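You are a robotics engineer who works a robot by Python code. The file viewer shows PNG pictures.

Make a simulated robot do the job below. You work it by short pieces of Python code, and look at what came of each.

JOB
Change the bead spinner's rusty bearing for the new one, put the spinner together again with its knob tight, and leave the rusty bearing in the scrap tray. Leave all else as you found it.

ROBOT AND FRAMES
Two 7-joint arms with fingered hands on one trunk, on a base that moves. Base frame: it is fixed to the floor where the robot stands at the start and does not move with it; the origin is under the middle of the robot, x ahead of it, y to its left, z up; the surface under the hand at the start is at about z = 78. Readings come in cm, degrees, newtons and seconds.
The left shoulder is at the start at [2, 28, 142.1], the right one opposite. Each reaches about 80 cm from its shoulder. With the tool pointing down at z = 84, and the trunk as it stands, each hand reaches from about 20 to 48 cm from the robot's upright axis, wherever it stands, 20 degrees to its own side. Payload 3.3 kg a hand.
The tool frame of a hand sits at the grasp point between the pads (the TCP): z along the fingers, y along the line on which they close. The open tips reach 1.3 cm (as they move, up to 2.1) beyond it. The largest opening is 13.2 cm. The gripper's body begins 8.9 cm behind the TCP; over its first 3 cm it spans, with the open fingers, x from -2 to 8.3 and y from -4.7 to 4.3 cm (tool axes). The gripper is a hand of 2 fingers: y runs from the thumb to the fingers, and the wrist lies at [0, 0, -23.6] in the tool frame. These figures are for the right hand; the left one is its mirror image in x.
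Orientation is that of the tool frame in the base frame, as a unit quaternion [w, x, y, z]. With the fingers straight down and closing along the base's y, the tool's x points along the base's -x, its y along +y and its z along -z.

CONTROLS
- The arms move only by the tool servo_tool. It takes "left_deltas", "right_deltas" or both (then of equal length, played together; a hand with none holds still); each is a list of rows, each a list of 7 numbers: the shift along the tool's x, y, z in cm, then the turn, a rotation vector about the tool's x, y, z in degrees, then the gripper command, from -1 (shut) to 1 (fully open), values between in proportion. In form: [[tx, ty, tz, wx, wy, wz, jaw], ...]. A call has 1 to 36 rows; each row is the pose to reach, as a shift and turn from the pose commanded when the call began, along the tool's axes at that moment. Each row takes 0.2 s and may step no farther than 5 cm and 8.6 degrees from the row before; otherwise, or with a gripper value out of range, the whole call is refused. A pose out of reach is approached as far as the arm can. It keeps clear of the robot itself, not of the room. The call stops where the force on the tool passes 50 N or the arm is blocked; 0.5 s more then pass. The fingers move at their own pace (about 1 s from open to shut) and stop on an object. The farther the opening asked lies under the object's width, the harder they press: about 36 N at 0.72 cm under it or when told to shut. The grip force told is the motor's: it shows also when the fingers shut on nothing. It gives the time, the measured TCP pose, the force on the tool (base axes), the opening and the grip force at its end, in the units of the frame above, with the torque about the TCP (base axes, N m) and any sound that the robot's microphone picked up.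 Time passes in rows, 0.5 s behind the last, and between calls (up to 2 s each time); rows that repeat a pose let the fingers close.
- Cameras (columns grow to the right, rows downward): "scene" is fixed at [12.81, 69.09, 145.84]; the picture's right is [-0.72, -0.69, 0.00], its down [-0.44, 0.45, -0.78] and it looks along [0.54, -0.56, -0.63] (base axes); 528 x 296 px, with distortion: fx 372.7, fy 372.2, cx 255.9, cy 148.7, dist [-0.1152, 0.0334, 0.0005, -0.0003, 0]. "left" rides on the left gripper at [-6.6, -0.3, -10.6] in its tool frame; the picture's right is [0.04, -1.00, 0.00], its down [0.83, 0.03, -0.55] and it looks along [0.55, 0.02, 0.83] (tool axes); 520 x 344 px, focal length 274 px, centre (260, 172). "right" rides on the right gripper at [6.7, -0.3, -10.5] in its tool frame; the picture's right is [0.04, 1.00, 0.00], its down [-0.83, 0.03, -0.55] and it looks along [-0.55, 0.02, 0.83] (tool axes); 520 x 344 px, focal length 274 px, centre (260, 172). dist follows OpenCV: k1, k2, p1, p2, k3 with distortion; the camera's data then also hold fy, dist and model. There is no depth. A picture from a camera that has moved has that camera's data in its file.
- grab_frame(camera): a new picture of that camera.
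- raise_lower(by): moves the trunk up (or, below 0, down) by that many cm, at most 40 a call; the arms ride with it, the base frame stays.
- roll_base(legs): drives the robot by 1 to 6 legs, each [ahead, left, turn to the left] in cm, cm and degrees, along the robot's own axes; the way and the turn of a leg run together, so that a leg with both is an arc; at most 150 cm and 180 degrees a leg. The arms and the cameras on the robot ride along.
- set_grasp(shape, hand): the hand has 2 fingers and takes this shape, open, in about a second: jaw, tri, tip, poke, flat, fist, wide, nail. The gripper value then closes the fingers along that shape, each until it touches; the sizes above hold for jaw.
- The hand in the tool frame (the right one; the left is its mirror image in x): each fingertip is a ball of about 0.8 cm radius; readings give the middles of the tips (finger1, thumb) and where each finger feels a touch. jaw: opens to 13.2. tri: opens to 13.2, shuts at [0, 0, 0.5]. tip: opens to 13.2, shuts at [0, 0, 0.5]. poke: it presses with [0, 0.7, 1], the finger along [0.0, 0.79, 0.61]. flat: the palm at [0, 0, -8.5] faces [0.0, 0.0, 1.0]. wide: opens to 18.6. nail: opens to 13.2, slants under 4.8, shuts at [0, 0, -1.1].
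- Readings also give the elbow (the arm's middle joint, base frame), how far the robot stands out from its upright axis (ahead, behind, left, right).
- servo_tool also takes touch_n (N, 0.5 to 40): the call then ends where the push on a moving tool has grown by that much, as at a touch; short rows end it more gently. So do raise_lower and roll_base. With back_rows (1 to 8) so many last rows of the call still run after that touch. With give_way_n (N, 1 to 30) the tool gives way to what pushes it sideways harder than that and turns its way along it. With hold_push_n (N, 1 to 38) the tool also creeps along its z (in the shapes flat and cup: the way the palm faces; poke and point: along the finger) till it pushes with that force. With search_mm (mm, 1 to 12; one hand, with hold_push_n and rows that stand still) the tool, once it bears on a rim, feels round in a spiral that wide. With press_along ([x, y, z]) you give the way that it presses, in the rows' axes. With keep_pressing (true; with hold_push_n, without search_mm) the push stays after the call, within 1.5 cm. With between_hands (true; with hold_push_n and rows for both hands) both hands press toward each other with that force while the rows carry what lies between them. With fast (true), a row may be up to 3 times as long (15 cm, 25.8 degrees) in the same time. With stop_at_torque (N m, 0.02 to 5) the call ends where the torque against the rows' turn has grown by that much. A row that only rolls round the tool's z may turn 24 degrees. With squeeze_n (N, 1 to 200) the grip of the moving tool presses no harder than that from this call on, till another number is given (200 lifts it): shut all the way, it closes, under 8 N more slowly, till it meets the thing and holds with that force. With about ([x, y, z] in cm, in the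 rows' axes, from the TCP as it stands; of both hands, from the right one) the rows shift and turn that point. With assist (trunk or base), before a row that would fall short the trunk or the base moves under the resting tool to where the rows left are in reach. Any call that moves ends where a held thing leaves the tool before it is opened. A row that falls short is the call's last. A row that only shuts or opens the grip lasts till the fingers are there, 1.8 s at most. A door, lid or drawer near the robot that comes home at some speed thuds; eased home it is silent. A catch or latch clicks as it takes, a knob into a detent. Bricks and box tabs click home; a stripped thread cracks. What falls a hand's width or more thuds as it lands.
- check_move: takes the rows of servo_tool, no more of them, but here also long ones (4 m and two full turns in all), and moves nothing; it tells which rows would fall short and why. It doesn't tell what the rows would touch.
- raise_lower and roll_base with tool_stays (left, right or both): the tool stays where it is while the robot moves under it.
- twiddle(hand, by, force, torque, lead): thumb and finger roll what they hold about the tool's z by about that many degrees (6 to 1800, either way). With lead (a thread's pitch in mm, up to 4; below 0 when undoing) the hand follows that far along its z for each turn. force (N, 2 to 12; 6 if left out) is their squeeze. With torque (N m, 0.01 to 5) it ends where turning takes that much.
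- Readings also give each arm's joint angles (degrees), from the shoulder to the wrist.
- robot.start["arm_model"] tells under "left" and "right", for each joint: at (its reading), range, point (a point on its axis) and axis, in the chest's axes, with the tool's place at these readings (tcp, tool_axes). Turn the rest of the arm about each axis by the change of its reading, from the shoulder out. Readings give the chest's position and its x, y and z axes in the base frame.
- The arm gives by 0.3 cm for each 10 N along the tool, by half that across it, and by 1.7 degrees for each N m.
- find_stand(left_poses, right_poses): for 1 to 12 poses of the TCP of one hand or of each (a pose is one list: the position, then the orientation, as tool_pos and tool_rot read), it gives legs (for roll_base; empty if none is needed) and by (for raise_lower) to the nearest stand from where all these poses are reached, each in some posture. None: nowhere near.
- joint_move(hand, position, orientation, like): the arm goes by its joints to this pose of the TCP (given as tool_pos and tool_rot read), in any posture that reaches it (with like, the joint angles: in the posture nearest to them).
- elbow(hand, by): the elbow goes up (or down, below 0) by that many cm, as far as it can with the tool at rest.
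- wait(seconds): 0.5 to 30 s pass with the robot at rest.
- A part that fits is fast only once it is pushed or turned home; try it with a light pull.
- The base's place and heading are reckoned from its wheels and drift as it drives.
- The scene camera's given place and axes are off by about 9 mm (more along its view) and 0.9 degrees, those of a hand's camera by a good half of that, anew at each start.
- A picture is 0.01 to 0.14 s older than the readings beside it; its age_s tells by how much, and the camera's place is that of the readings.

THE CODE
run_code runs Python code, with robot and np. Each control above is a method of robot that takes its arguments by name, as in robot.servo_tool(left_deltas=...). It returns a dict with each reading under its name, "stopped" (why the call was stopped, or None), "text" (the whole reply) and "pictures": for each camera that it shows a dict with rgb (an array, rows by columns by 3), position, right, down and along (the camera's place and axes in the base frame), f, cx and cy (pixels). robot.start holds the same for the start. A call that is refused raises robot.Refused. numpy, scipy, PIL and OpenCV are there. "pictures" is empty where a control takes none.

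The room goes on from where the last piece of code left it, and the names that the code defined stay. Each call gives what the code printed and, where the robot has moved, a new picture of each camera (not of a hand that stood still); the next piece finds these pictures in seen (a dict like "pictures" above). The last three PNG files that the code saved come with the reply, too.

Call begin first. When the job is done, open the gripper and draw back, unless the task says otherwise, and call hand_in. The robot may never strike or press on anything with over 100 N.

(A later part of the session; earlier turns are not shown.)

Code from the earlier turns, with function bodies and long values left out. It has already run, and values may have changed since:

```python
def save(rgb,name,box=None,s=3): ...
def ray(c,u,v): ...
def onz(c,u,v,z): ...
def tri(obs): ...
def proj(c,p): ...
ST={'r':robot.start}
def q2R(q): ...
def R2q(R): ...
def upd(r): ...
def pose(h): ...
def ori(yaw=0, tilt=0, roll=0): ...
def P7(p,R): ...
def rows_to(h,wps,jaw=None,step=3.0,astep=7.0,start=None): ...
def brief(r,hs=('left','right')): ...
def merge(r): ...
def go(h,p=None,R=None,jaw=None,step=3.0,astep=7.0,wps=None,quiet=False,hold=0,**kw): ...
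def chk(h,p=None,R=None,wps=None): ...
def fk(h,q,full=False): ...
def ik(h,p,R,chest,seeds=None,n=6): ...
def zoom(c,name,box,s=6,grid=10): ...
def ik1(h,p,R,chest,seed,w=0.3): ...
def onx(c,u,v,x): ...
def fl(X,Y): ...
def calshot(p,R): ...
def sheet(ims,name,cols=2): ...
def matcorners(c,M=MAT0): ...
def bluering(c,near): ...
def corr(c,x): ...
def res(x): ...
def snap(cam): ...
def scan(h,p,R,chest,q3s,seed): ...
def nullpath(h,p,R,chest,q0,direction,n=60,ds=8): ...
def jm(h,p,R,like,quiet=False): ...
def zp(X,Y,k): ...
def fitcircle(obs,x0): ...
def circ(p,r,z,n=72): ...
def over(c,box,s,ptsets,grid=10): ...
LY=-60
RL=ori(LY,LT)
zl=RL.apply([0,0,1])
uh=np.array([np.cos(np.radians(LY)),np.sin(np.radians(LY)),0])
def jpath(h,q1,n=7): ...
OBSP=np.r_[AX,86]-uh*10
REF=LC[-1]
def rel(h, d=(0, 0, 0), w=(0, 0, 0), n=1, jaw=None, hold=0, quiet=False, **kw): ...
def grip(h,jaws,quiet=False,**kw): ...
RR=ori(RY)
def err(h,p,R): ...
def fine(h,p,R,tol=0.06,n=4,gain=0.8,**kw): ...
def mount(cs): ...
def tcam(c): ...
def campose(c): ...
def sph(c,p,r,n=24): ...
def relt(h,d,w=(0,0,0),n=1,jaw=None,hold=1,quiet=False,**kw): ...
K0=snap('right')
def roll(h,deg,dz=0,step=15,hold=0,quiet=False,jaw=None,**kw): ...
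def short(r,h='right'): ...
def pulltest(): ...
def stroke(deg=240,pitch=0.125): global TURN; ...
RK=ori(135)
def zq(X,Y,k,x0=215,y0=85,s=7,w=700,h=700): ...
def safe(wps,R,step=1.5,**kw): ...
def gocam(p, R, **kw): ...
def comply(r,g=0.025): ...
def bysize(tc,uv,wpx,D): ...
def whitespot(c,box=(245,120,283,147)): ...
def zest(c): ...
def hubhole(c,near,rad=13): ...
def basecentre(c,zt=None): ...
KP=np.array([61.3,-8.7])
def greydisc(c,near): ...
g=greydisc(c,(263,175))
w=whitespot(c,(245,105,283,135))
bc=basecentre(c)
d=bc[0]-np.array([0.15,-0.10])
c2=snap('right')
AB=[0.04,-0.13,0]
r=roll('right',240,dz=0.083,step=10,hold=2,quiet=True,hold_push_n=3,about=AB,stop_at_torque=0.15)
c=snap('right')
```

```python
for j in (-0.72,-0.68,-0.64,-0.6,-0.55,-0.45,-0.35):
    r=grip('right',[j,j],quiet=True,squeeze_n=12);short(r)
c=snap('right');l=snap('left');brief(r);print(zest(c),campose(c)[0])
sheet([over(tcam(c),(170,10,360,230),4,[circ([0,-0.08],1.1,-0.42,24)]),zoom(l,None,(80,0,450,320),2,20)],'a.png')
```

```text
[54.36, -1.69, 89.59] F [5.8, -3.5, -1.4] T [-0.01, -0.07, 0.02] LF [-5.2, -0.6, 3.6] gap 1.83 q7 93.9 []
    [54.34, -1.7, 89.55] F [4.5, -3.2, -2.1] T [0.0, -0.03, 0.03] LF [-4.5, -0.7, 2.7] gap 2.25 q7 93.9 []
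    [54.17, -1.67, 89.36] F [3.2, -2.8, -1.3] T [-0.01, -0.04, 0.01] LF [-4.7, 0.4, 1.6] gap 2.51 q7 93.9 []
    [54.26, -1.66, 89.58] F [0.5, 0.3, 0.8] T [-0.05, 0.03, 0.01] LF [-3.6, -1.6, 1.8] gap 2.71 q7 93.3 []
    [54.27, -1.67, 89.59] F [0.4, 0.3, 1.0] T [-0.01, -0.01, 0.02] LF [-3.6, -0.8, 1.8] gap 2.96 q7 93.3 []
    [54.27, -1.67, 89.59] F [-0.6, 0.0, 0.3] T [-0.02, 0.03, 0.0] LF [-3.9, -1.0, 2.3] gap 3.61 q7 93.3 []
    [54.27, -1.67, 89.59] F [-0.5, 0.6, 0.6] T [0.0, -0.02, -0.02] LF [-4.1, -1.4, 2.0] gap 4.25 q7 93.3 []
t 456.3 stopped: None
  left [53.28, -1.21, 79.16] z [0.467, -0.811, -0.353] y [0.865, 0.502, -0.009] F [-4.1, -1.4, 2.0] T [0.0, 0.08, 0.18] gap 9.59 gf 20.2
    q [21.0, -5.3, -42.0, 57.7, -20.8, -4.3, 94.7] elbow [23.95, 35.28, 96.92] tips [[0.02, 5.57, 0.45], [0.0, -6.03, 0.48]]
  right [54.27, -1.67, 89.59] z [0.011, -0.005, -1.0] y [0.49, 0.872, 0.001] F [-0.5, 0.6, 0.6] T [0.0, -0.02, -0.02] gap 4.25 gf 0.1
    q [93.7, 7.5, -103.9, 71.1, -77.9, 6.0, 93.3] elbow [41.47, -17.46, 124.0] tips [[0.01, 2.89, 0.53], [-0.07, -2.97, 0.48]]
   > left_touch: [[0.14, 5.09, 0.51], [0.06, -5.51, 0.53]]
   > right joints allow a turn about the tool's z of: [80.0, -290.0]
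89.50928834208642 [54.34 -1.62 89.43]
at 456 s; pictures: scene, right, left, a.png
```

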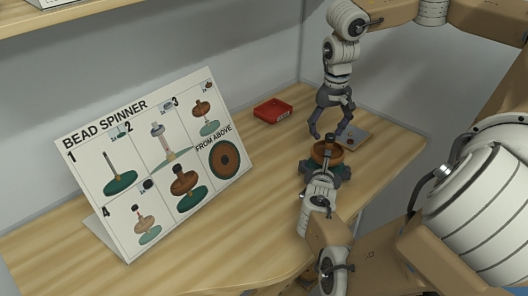

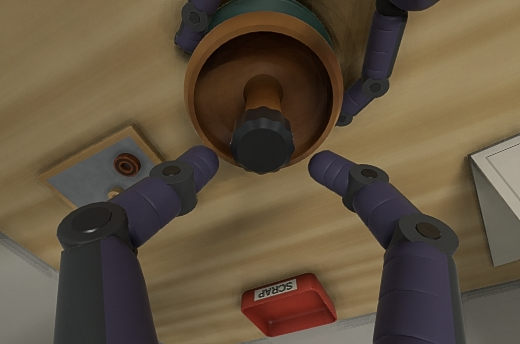

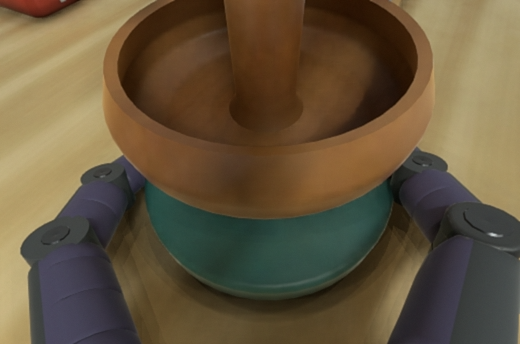

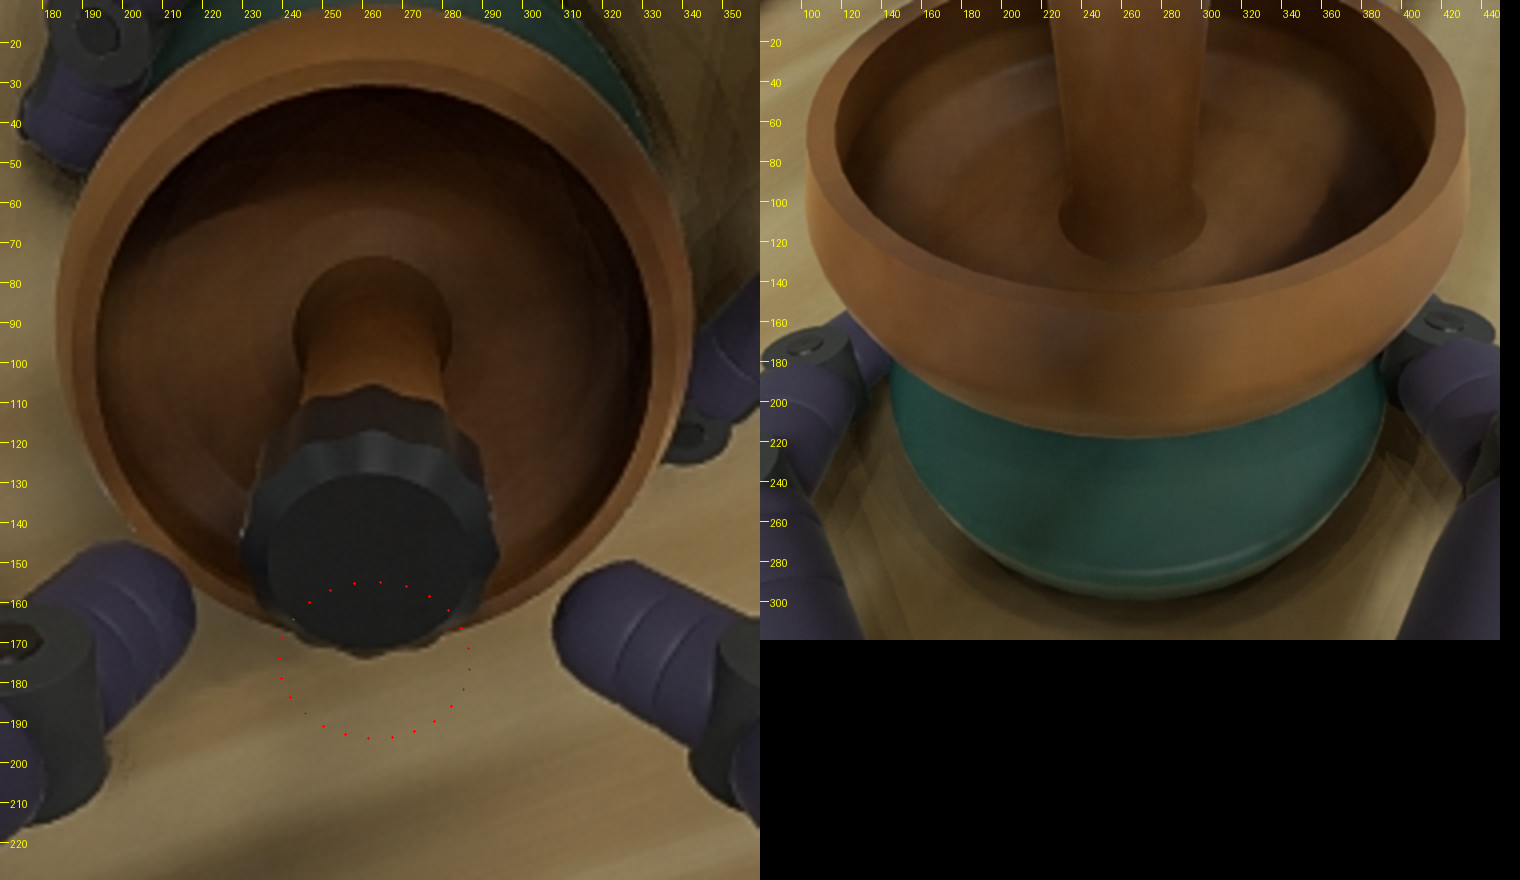

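```python
rel('right',(0,0,5),n=5,touch_n=4,quiet=True)
for j in (0.55,0.62,0.7,0.8,1.0): r=grip('left',[j,j],quiet=True)
brief(r,('left',))
LH=pose('left')
rel('left',(0,0,0.3),n=2,quiet=True)
r=rel('left',-uh*9+[0,0,1],n=9,touch_n=4)
r=go('left',OBSP,ori(LY,95),touch_n=8,hold=1)
l=snap('left')
sheet([zoom(k,None,(215,30,310,140),8) for k in (REF,l)],'a.png')
```

```text
t 463.3 stopped: None
  left [53.46, -1.04, 79.13] z [0.464, -0.813, -0.353] y [0.868, 0.497, -0.005] F [-0.4, 0.0, -0.1] T [-0.01, 0.01, 0.02] gap 13.09 gf 0.1
    q [21.2, -5.1, -42.2, 58.2, -20.9, -4.6, 94.9] elbow [24.06, 35.51, 96.98] tips [[0.04, 7.37, 0.5], [0.02, -7.55, 0.32]]
   > left joints allow a turn about the tool's z of: [360.0, -10.0]
t 468.7 stopped: None
  left [48.97, 6.71, 80.62] z [0.464, -0.813, -0.353] y [0.868, 0.497, -0.005] F [-0.6, -0.4, -0.3] T [-0.03, 0.01, -0.01] gap 13.09 gf 0.0
    q [8.7, 9.4, -37.7, 84.5, -26.2, -10.9, 99.4] elbow [18.43, 43.17, 94.74] tips [[0.04, 7.37, 0.5], [0.02, -7.55, 0.32]]
   > left joints allow a turn about the tool's z of: [340.0, -90.0]
t 471.2 stopped: None
  left [48.6, 7.43, 85.88] z [0.496, -0.864, 0.087] y [0.867, 0.498, 0.005] F [-0.8, 0.3, 0.4] T [-0.02, 0.02, 0.0] gap 13.09 gf 0.1
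    q [6.8, 8.8, -35.6, 73.8, -25.9, 24.4, 92.0] elbow [17.03, 42.63, 94.35] tips [[0.04, 7.37, 0.5], [0.02, -7.55, 0.32]]
   > left joints allow a turn about the tool's z of: [340.0, -110.0]
at 471 s; pictures: scene, right, left, a.png
```

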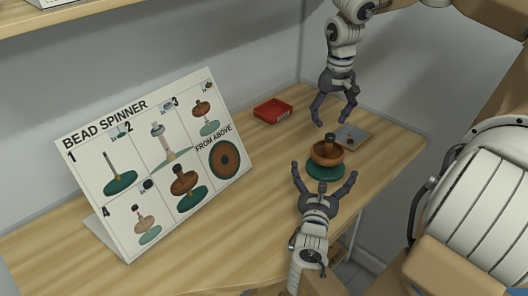

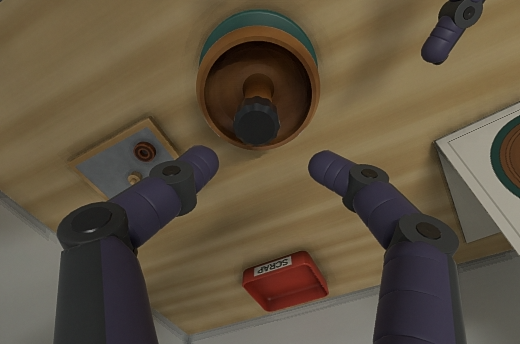

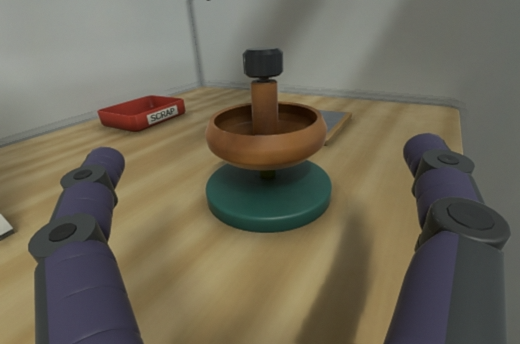

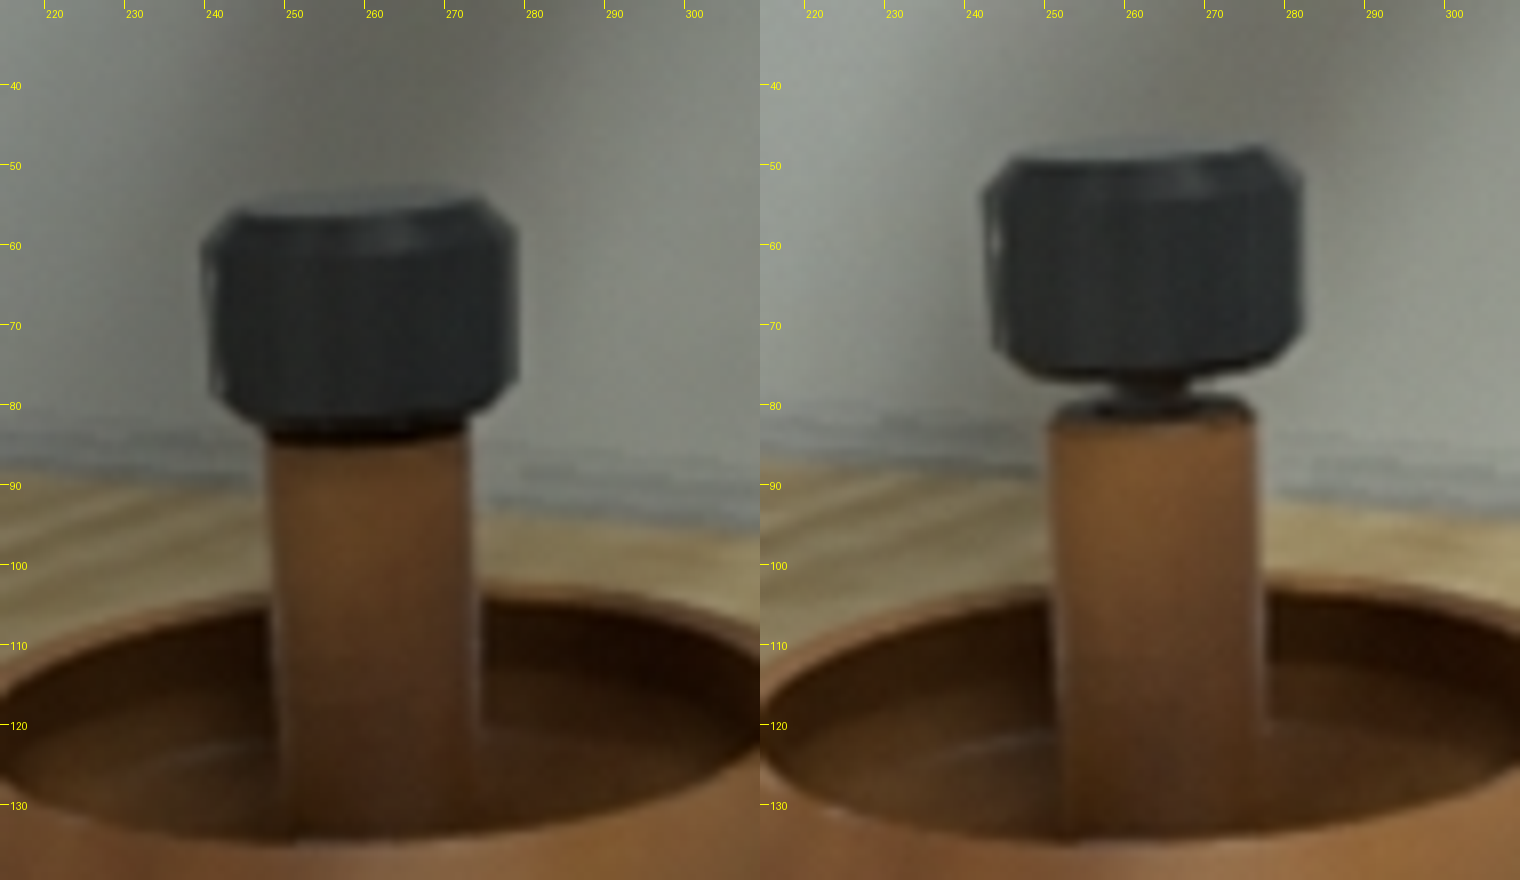

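```python
LOBS1=l
go('right',[53.3,-1.2,93],ori(30),quiet=True,hold=1);c0=snap('right')
go('right',[53.3,-1.2,93],RR,quiet=True,hold=1);c=snap('right')
g=greydisc(c,proj(c,[53.3,-1.2,90]));print(g,onz(c,*g[0],90.0),basecentre(c),onz(tcam(c),*g[0],zest(c)-90.0),campose(c)[0],c['pose'][0])
AX2=onz(c,*g[0],90.0)[:2]
LG=np.r_[AX2,79.1]-0.5*np.r_[zl[:2],0]+uh*0.2
go('left',LG-uh*9+[0,0,1.5],RL,touch_n=8,quiet=True)
go('left',wps=[(LG-uh*8+[0,0,.35],RL),(LG-uh*1+[0,0,.35],RL)],step=1,touch_n=4,quiet=True)
go('left',LG,RL,step=.3,touch_n=4,hold=2)
c=snap('right');zoom(c,'a.png',(160,0,370,200),5)
```

```text
(array([264.61, 151.74]), 1474) [53.   -0.94 90.  ] (array([-0.27,  0.  ]), 26, 0.013) [-0.64  0.04  2.92] [53.36 -1.49 92.96] [53.28 -1.37 92.88]
t 484.5 stopped: None
  left [52.68, -0.77, 79.11] z [0.466, -0.808, -0.36] y [0.867, 0.499, 0.001] F [-0.3, 0.4, 0.4] T [-0.01, -0.03, 0.02] gap 13.09 gf 0.1
    q [19.1, -5.2, -40.0, 60.0, -22.0, -6.2, 92.4] elbow [23.07, 35.47, 96.77] tips [[0.04, 7.37, 0.5], [0.02, -7.55, 0.32]]
   > left joints allow a turn about the tool's z of: [350.0, -20.0]
at 485 s; pictures: scene, right, left, a.png
```

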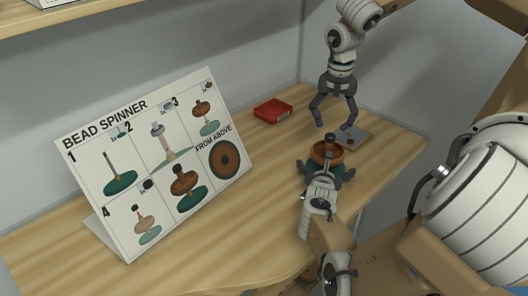

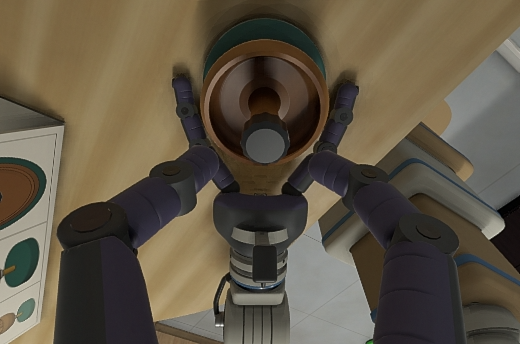

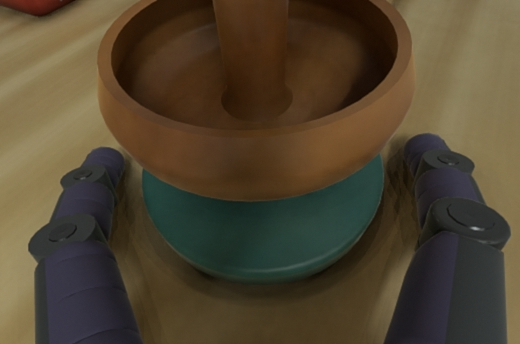

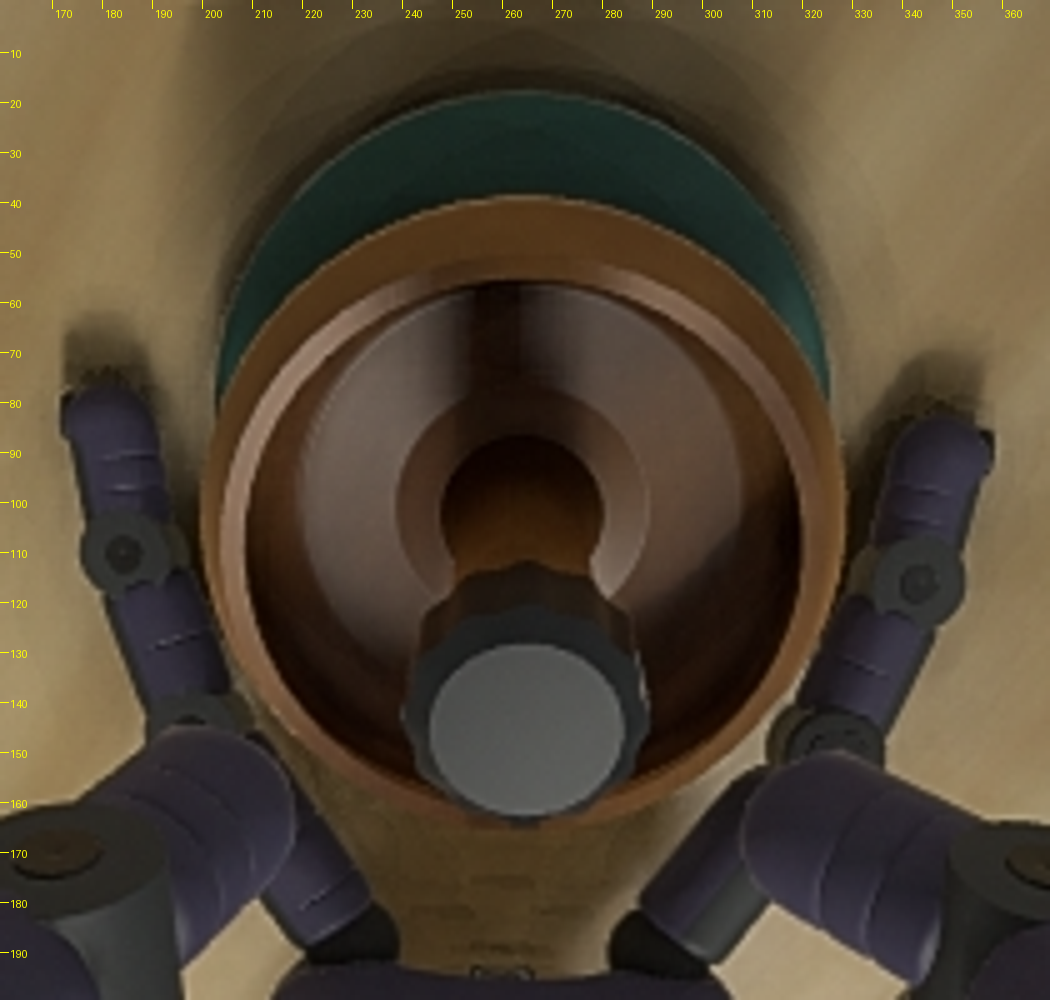

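```python
AX2=onz(c,264.7,145.1,90.0)[:2];print(AX2)
rel('left',uh*0.55+[0,0,-0.05],n=2,hold=1,quiet=True)
grip('left',[0.9,0.8,0.72,0.66,0.6,0.6],squeeze_n=6,quiet=True)
grip('left',[0.3,0.3,0.3],squeeze_n=22)
# right hand: round to the start of a clockwise stroke, then down beside the knob
go('right',[*AX2,92.5],ori(210),quiet=True,hold=1)
c=snap('right');print(campose(c)[0],c['pose'][0])
over(tcam(c),(205,95,325,195),8,[circ([0,-0.06],1.1,zest(c)-90.0,24)]).save('a.png')
```

```text
[53.22 -1.32]
t 488.3 stopped: None
  left [53.07, -1.24, 79.13] z [0.463, -0.81, -0.359] y [0.868, 0.496, 0.001] F [2.9, -2.9, 0.3] T [-0.01, 0.03, -0.09] gap 10.21 gf 22.5
    q [20.0, -6.1, -40.2, 58.0, -21.8, -5.5, 92.1] elbow [23.2, 35.07, 97.03] tips [[0.0, 5.89, 0.59], [-0.03, -5.79, 0.46]]
   > left_touch: [[0.08, 5.34, 0.58], [0.04, -5.3, 0.63]]
   > left joints allow a turn about the tool's z of: [350.0, -10.0]
[53.33 -1.42 92.72] [53.32 -1.19 92.69]
at 491 s; pictures: scene, right, left, a.png
```

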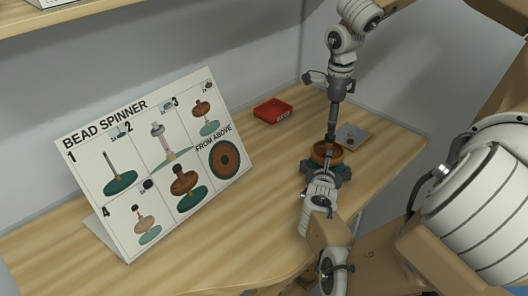

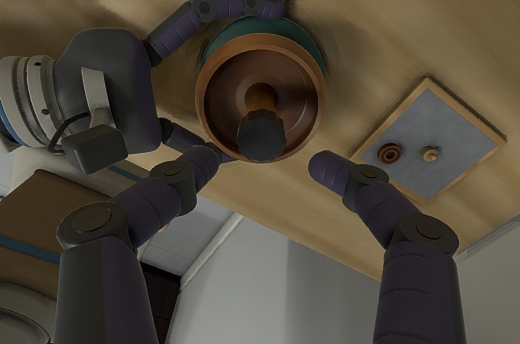

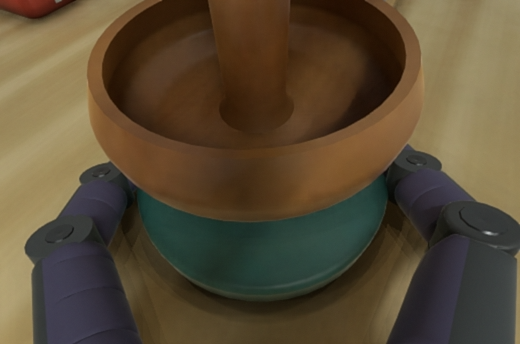

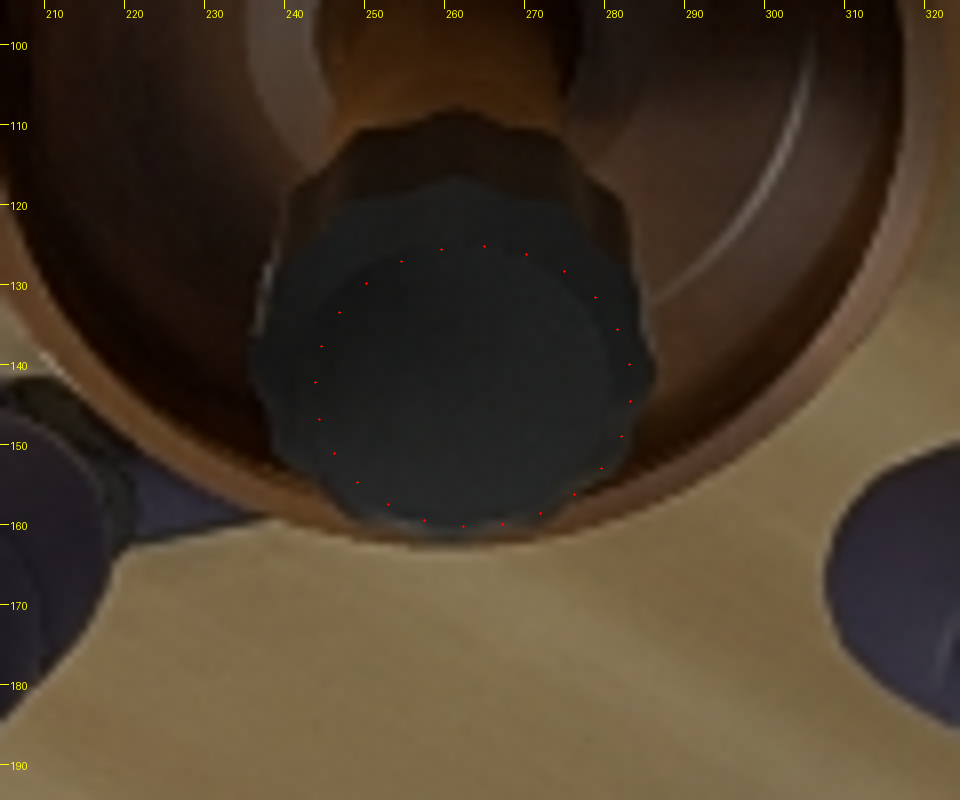

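```python
relt('right',(0.03,-0.15,zest(c)-89.55),n=6,hold=2,touch_n=3)
c=snap('right');print(zest(c))
def kview(c):
    k=dict(c);k['rgb']=(255*np.clip(c['rgb']/110.,0,1)**0.8).astype(np.uint8)
    return over(tcam(k),(205,120,325,220),6,[circ([0,-0.06],1.1,-0.45,24)])
sheet([kview(K0),kview(c)],'a.png')
```

```text
t 493.1 stopped: None
  right [53.16, -1.08, 89.49] z [0.0, 0.0, -1.0] y [0.497, -0.868, 0.0] F [-0.2, -0.6, 0.6] T [0.0, -0.05, 0.03] gap 4.31 gf 0.0
    q [105.9, 3.4, -126.5, 80.9, -56.8, 19.9, -131.2] elbow [41.13, -15.58, 129.74] tips [[0.01, 2.89, 0.53], [-0.07, -2.97, 0.48]]
   > left_touch: [[0.04, 5.42, 0.62], [0.08, -5.25, 0.59]]
   > right joints allow a turn about the tool's z of: [320.0, -50.0]
89.50874379217348
at 493 s; pictures: scene, right, a.png
```

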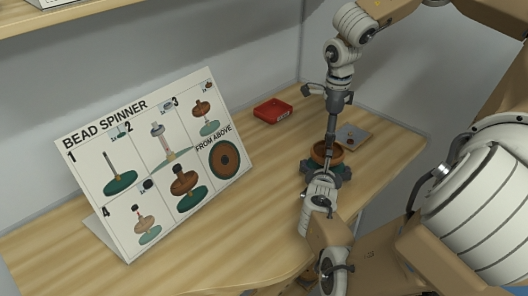

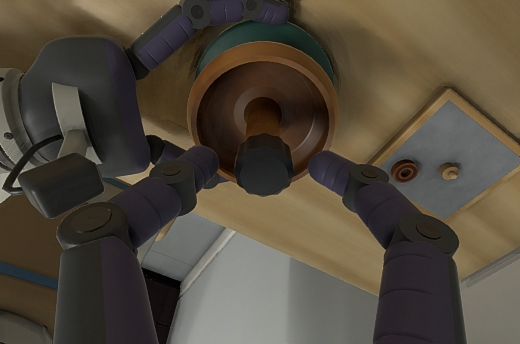

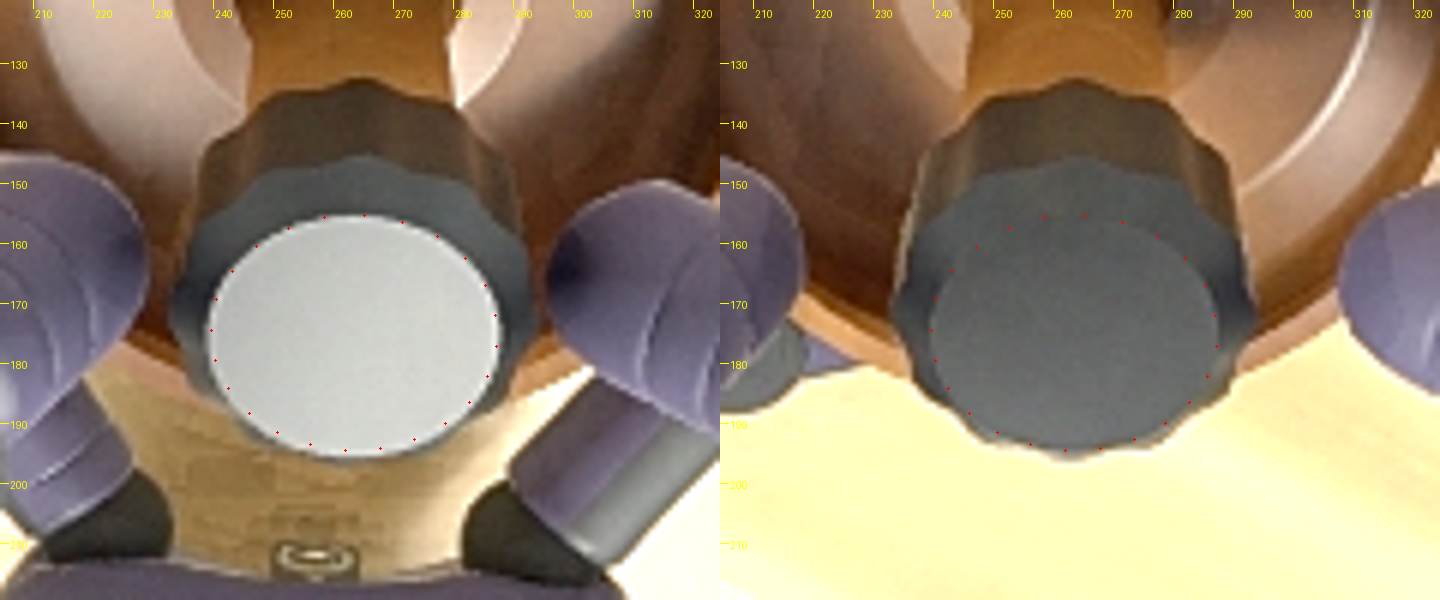

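```python
short(grip('right',[-0.5,-0.6,-0.7,-1],squeeze_n=12,quiet=True))
short(relt('right',(0,0,0.07),hold=3,quiet=True))
ks=[snap('right')];TIN=0
for i in range(4):
    r=roll('right',60,dz=0.021,step=10,hold=3,quiet=True,stop_at_torque=0.15);short(r);ks.append(snap('right'))
    if r['stopped'] or np.linalg.norm(r['right_force'][:2])>6: break
    TIN+=60
sheet([kview(k) for k in ks[1:]],'a.png')
```

```text
[53.16, -1.1, 89.46] F [-0.8, -0.1, -0.5] T [0.02, -0.01, 0.02] LF [2.7, -2.1, -0.2] gap 2.8 q7 -131.3 []
    [53.1, -1.06, 89.42] F [1.6, -1.9, 0.9] T [-0.05, 0.01, 0.02] LF [2.7, -2.6, 0.3] gap 2.78 q7 -131.2 []
    [53.13, -1.11, 89.38] F [-1.8, -0.6, 1.8] T [-0.01, -0.01, 0.03] LF [2.2, -2.4, 0.0] gap 2.79 q7 -78.3 []
    [53.2, -1.08, 89.21] F [-1.2, 0.9, 1.3] T [-0.02, 0.05, 0.04] LF [2.4, -2.2, 0.0] gap 2.77 q7 -19.6 []
    [53.16, -1.05, 89.27] F [-0.1, 1.0, 0.4] T [0.0, 0.02, 0.09] LF [1.4, -1.8, -0.4] gap 2.71 q7 41.0 []
    [53.18, -1.01, 89.24] F [-1.1, 1.0, 1.1] T [-0.03, 0.01, 0.03] LF [1.9, -0.9, -0.3] gap 2.69 q7 100.5 []
at 504 s; pictures: scene, right, a.png
```

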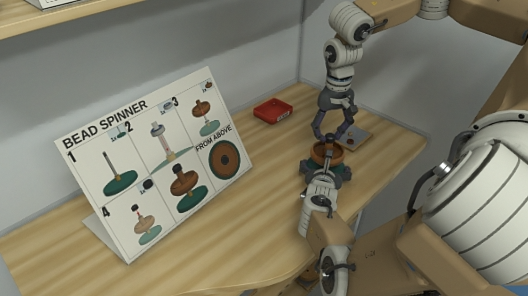

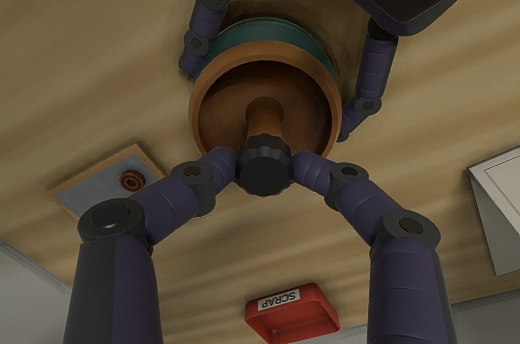

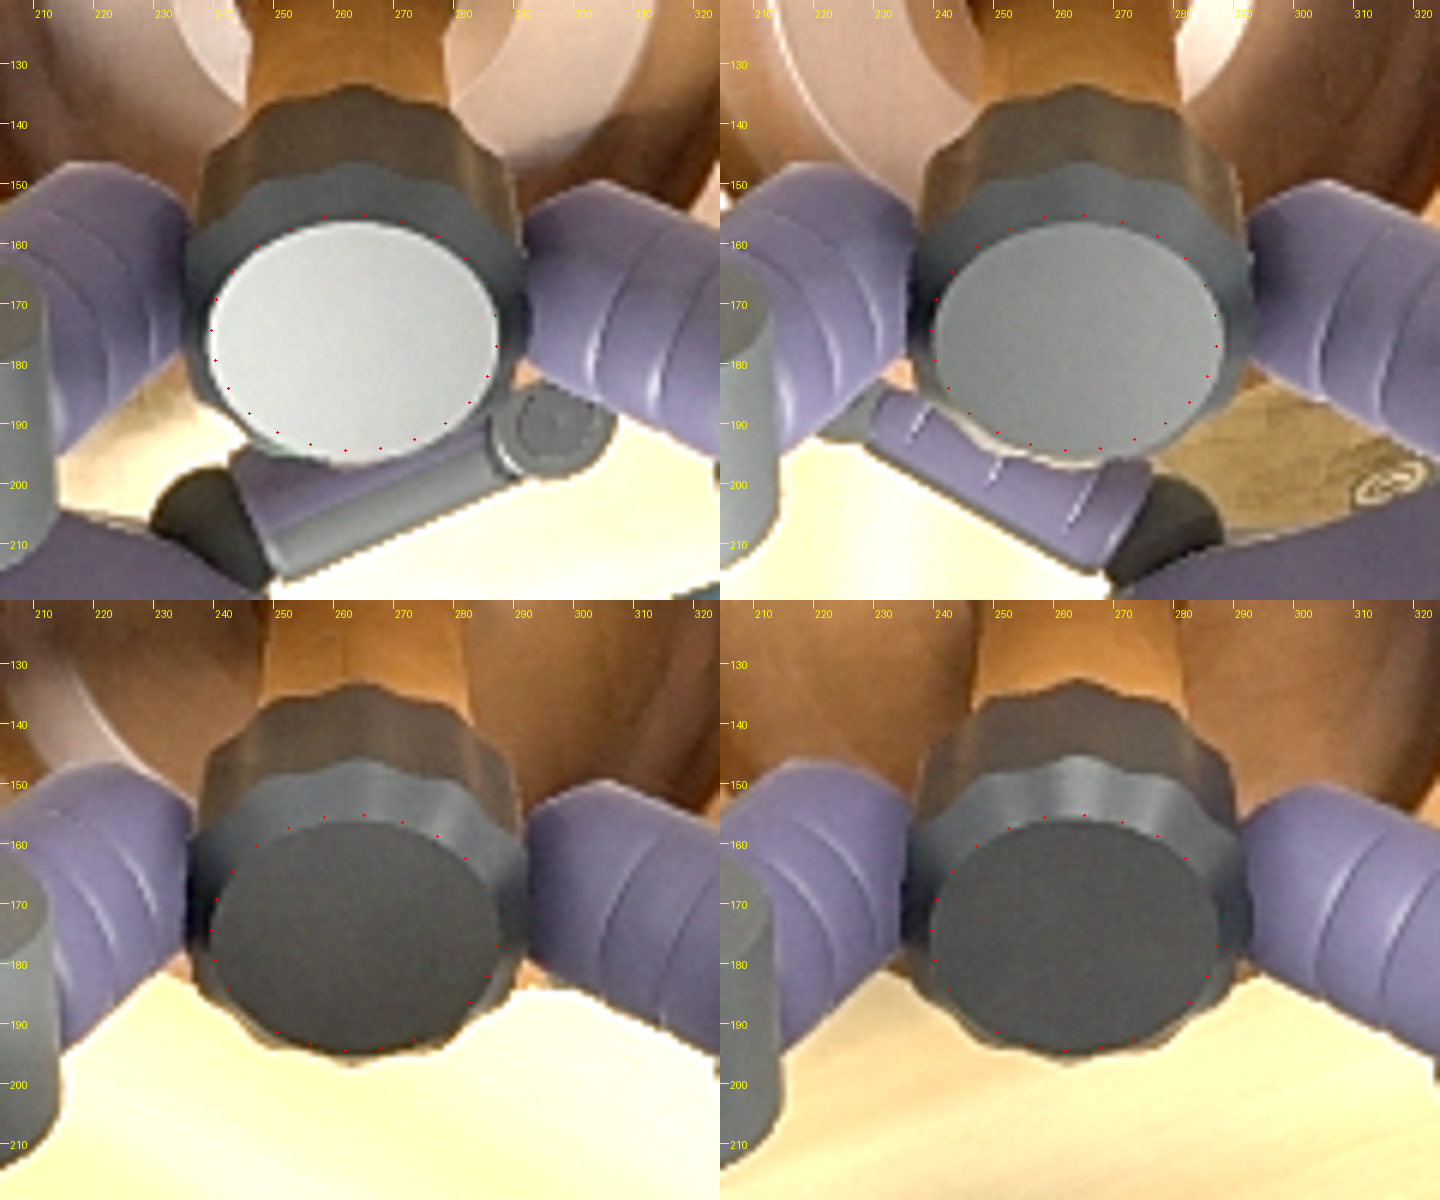

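```python
on=pulltest();print(on)
c=snap('right');kview(c).save('a.png')
```

```text
[53.17, -1.01, 89.24] F [-0.9, 0.5, 1.2] T [-0.02, -0.01, 0.03] LF [2.5, -1.3, -0.8] gap 2.69 q7 100.5 []
    [53.18, -1.01, 89.32] F [-0.5, 1.3, -1.2] T [-0.02, 0.01, -0.02] LF [2.1, -2.2, -1.0] gap 2.66 q7 100.5 []
    [53.2, -1.02, 89.27] F [-1.6, 2.2, 0.1] T [0.0, -0.02, 0.02] LF [1.8, -2.0, 0.8] gap 2.67 q7 100.3 []
True
at 507 s; pictures: scene, a.png
```

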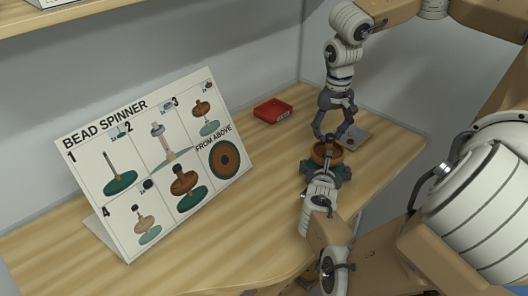

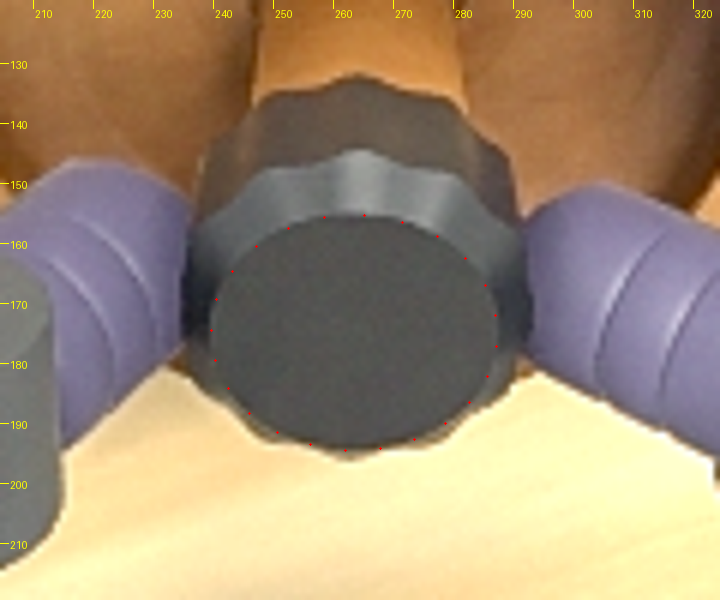

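```python
z0=pose('right')[0][2];tot=0
for i in range(4):
    r=relt('right',(0,0,-0.17),hold=3,quiet=True);short(r);tot+=0.17
    if r['right_force'][2]<-4.5: break
c=snap('right')
short(relt('right',(0,0,tot),n=3,hold=3,quiet=True))
kview(c).save('a.png')
```

```text
[53.18, -1.01, 89.31] F [-1.0, 1.6, -0.2] T [0.0, 0.03, 0.05] LF [1.7, -1.7, -0.1] gap 2.67 q7 100.5 []
    [53.07, -0.95, 89.46] F [-1.0, 1.9, -2.7] T [0.06, 0.0, 0.02] LF [2.9, -0.7, 0.6] gap 2.66 q7 100.6 []
    [53.11, -1.14, 89.45] F [-1.6, 2.5, -4.6] T [-0.01, 0.08, 0.01] LF [1.1, -2.2, 2.4] gap 2.62 q7 100.4 []
    [53.06, -1.09, 89.39] F [-1.8, 1.6, 0.2] T [-0.03, 0.01, 0.01] LF [1.8, -1.3, 0.3] gap 2.62 q7 100.3 []
at 511 s; pictures: scene, a.png
```

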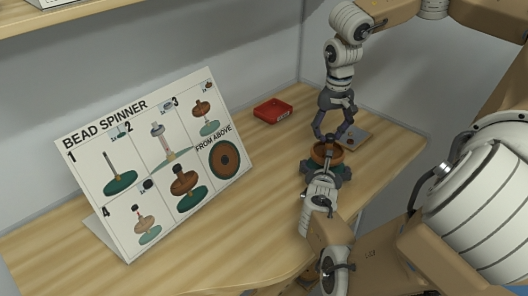

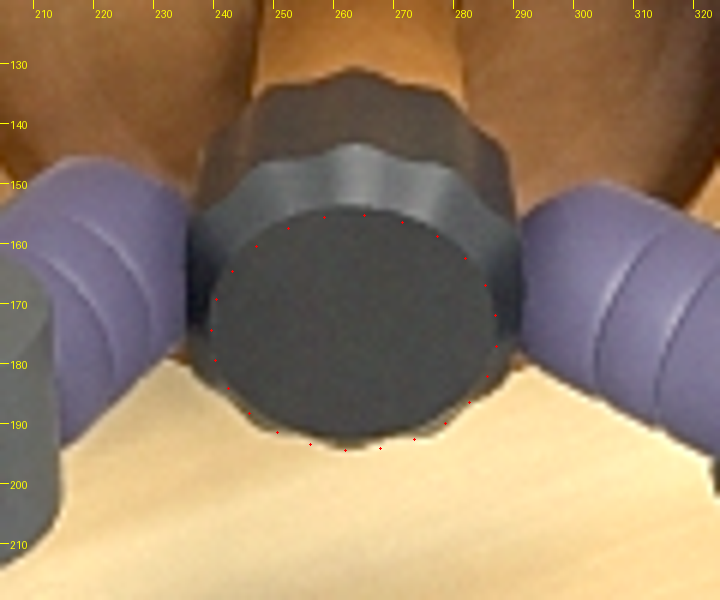

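```python
def instroke(sq=12,tq=0.12,pieces=4):
    global TIN
    grip('right',[-0.55,-0.35,-0.35],quiet=True)
    back=-130-ST['r']['right_joint angles'][6]
    back=-30*round(-back/30*1.04)
    short(roll('right',back,step=20,hold=2,quiet=True))
    k=snap('right')
    short(grip('right',[-0.5,-0.6,-0.7,-1],squeeze_n=sq,quiet=True))
    for i in range(pieces):
        y0=pose('right')[1]
        r=roll('right',60,dz=0.021,step=10,hold=3,quiet=True,stop_at_torque=tq);short(r)
        TIN+=np.degrees((y0.inv()*pose('right')[1]).as_rotvec()[2])
        if r['stopped'] or np.linalg.norm(r['right_force'][:2])>7: print('TIN',TIN);return False,k
    print('TIN',TIN);return True,k
ks=[]
for i in range(2):
    ok,k=instroke();ks+=[k,snap('right')]
    if not ok: break
sheet([kview(k) for k in ks],'a.png')
```

```text
[53.1, -1.12, 89.23] F [-1.0, -0.7, -0.8] T [-0.01, 0.0, -0.02] LF [2.3, -1.1, 1.3] gap 4.33 q7 -130.9 []
    [53.13, -1.02, 89.31] F [-0.7, 0.4, -0.4] T [-0.02, 0.01, 0.0] LF [2.2, -0.4, 0.3] gap 2.63 q7 -130.8 []
    [53.11, -1.01, 89.29] F [-2.0, -0.2, 0.4] T [-0.03, 0.05, 0.02] LF [2.4, -1.3, 0.6] gap 2.6 q7 -77.3 []
    [53.12, -0.97, 89.27] F [-1.6, 0.0, 0.1] T [-0.03, 0.05, 0.03] LF [2.1, -1.3, 0.0] gap 2.56 q7 -19.2 []
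    [53.01, -1.12, 89.16] F [-1.0, 2.1, 0.5] T [0.05, 0.01, 0.01] LF [2.7, -1.2, 0.2] gap 2.53 q7 41.0 []
    [53.01, -1.08, 89.19] F [-0.9, 1.5, 0.4] T [0.02, -0.03, -0.01] LF [1.2, -0.8, 0.4] gap 2.53 q7 100.1 []
TIN 480.2564467824151
    [53.04, -1.13, 89.12] F [0.2, 0.4, 0.6] T [0.04, -0.02, -0.03] LF [2.1, -0.8, 0.4] gap 4.44 q7 -130.1 []
    [53.02, -1.14, 89.15] F [-0.6, 0.4, -0.5] T [0.01, -0.01, 0.02] LF [1.2, -0.1, 0.9] gap 2.67 q7 -129.9 []
    [53.02, -1.13, 89.15] F [-2.4, 1.1, 0.9] T [-0.01, -0.01, -0.01] LF [1.9, -0.2, 1.3] gap 2.66 q7 -76.6 []
    [53.01, -1.11, 89.12] F [-1.0, 1.6, -0.3] T [0.04, 0.05, 0.02] LF [2.7, -0.7, 1.0] gap 2.65 q7 -19.4 []
    [53.12, -1.05, 89.13] F [-3.0, -0.6, -0.2] T [0.01, 0.01, 0.01] LF [2.0, -1.2, 1.5] gap 2.7 q7 40.6 []
    [53.17, -1.15, 89.06] F [-3.3, 1.3, 1.1] T [0.0, 0.0, 0.0] LF [2.3, -0.7, 1.1] gap 2.71 q7 100.0 []
TIN 720.5423913694636
at 538 s; pictures: scene, right, a.png
```

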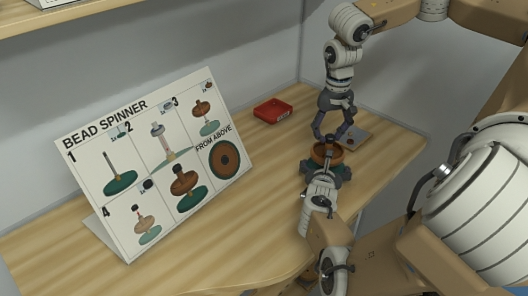

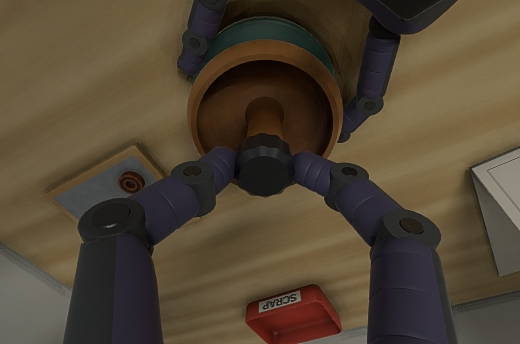

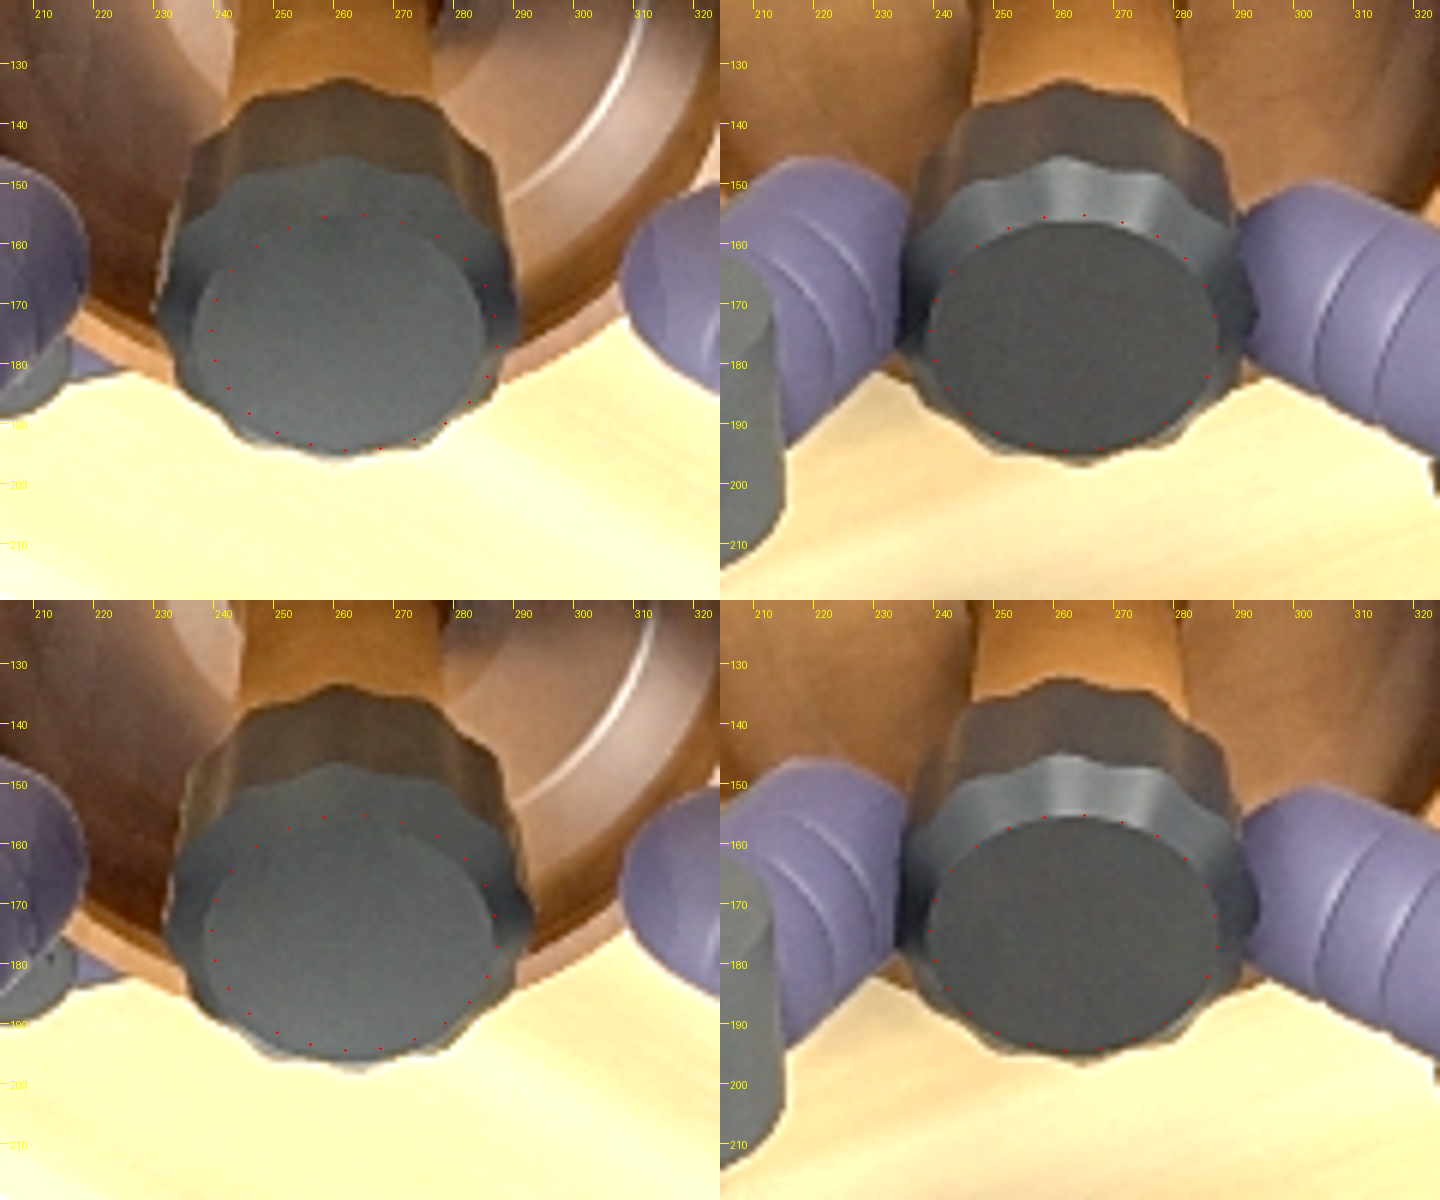

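```python
rel('right',(-0.06,0.03,0),hold=1,quiet=True)
ks=[]
for i in range(2):
    ok,k=instroke(sq=16);ks+=[k,snap('right')]
    if not ok: break
print(ST['r']['text'])
sheet([kview(k) for k in ks],'a.png')
```

```text
[53.04, -1.04, 89.19] F [0.2, -0.5, -0.6] T [0.03, 0.02, 0.0] LF [1.9, 0.0, 1.9] gap 4.27 q7 -129.5 []
    [53.03, -1.09, 89.18] F [0.2, -0.4, 0.6] T [0.01, 0.03, 0.02] LF [3.0, -0.7, 1.5] gap 2.79 q7 -129.4 []
    [53.03, -0.99, 89.15] F [-3.2, -0.4, 1.3] T [0.0, 0.03, 0.03] LF [2.3, -0.6, 1.3] gap 2.8 q7 -75.8 []
    [53.03, -1.01, 89.15] F [-0.3, 0.1, 2.1] T [-0.01, 0.03, 0.03] LF [2.2, -1.5, 1.9] gap 2.73 q7 -18.0 []
   stopped in row 5 (right hand): the torque grew by the amount asked; the commanded pose is now the measured one [52.98, -1.13, 89.21] F [0.6, 0.2, -0.2] T [0.01, -0.01, 0.01] LF [2.0, -0.6, 1.4] gap 2.7 q7 15.4 []
TIN 874.7564688934116
t: 549.6
left_tool_pos: [53.19, -1.09, 79.1]
left_tool_rot: [0.49, 0.414, 0.713, -0.283]
left_force: [2.0, -0.6, 1.4]
left_torque: [0.0, -0.04, -0.04]
left_finger_gap: 10.12
left_grasp_force: 21.8
left_shape: jaw
left_fingertips: [[-0.01, 5.77, 0.59], [-0.03, -5.79, 0.46]]
left_touch: [[0.07, 5.31, 0.63], [0.09, -5.32, 0.47]]
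left_joint angles: [20.6, -5.2, -42.5, 58.5, -20.4, -5.0, 94.2]
left_elbow: [23.84, 35.04, 96.7]
right_tool_pos: [52.98, -1.13, 89.21]
right_tool_rot: [-0.001, -0.467, 0.884, 0.0]
right_force: [0.6, 0.2, -0.2]
right_torque: [0.01, -0.01, 0.01]
right_finger_gap: 2.7
right_grasp_force: 15.9
right_shape: tip
right_fingertips: [[0.05, 1.85, 0.44], [-0.04, -2.1, 0.4]]
right_touch: [[-0.05, 1.28, 0.41], [-0.03, -1.49, 0.4]]
right_joint angles: [98.2, 6.7, -112.8, 77.1, -70.1, 11.6, 15.4]
right_elbow: [41.14, -16.82, 126.13]
right joints allow a turn about the tool's z of: [160.0, -200.0]
trunk travel left (down, up): [-51.8, 24.3]
robot x, y, heading: [9.64, 11.99, 0.1]
stands out: [49.7, 30.5, 33.9, 35.9]
chest position: [10.54, 11.83, 123.43]
chest axes: [[0.9998, 0.0013, -0.0204], [-0.0013, 1.0, 0.0004], [0.0204, -0.0003, 0.9998]]
stopped in row 5 (right hand): the torque grew by the amount asked; the commanded pose is now the measured one
at 550 s; pictures: scene, right, a.png
```

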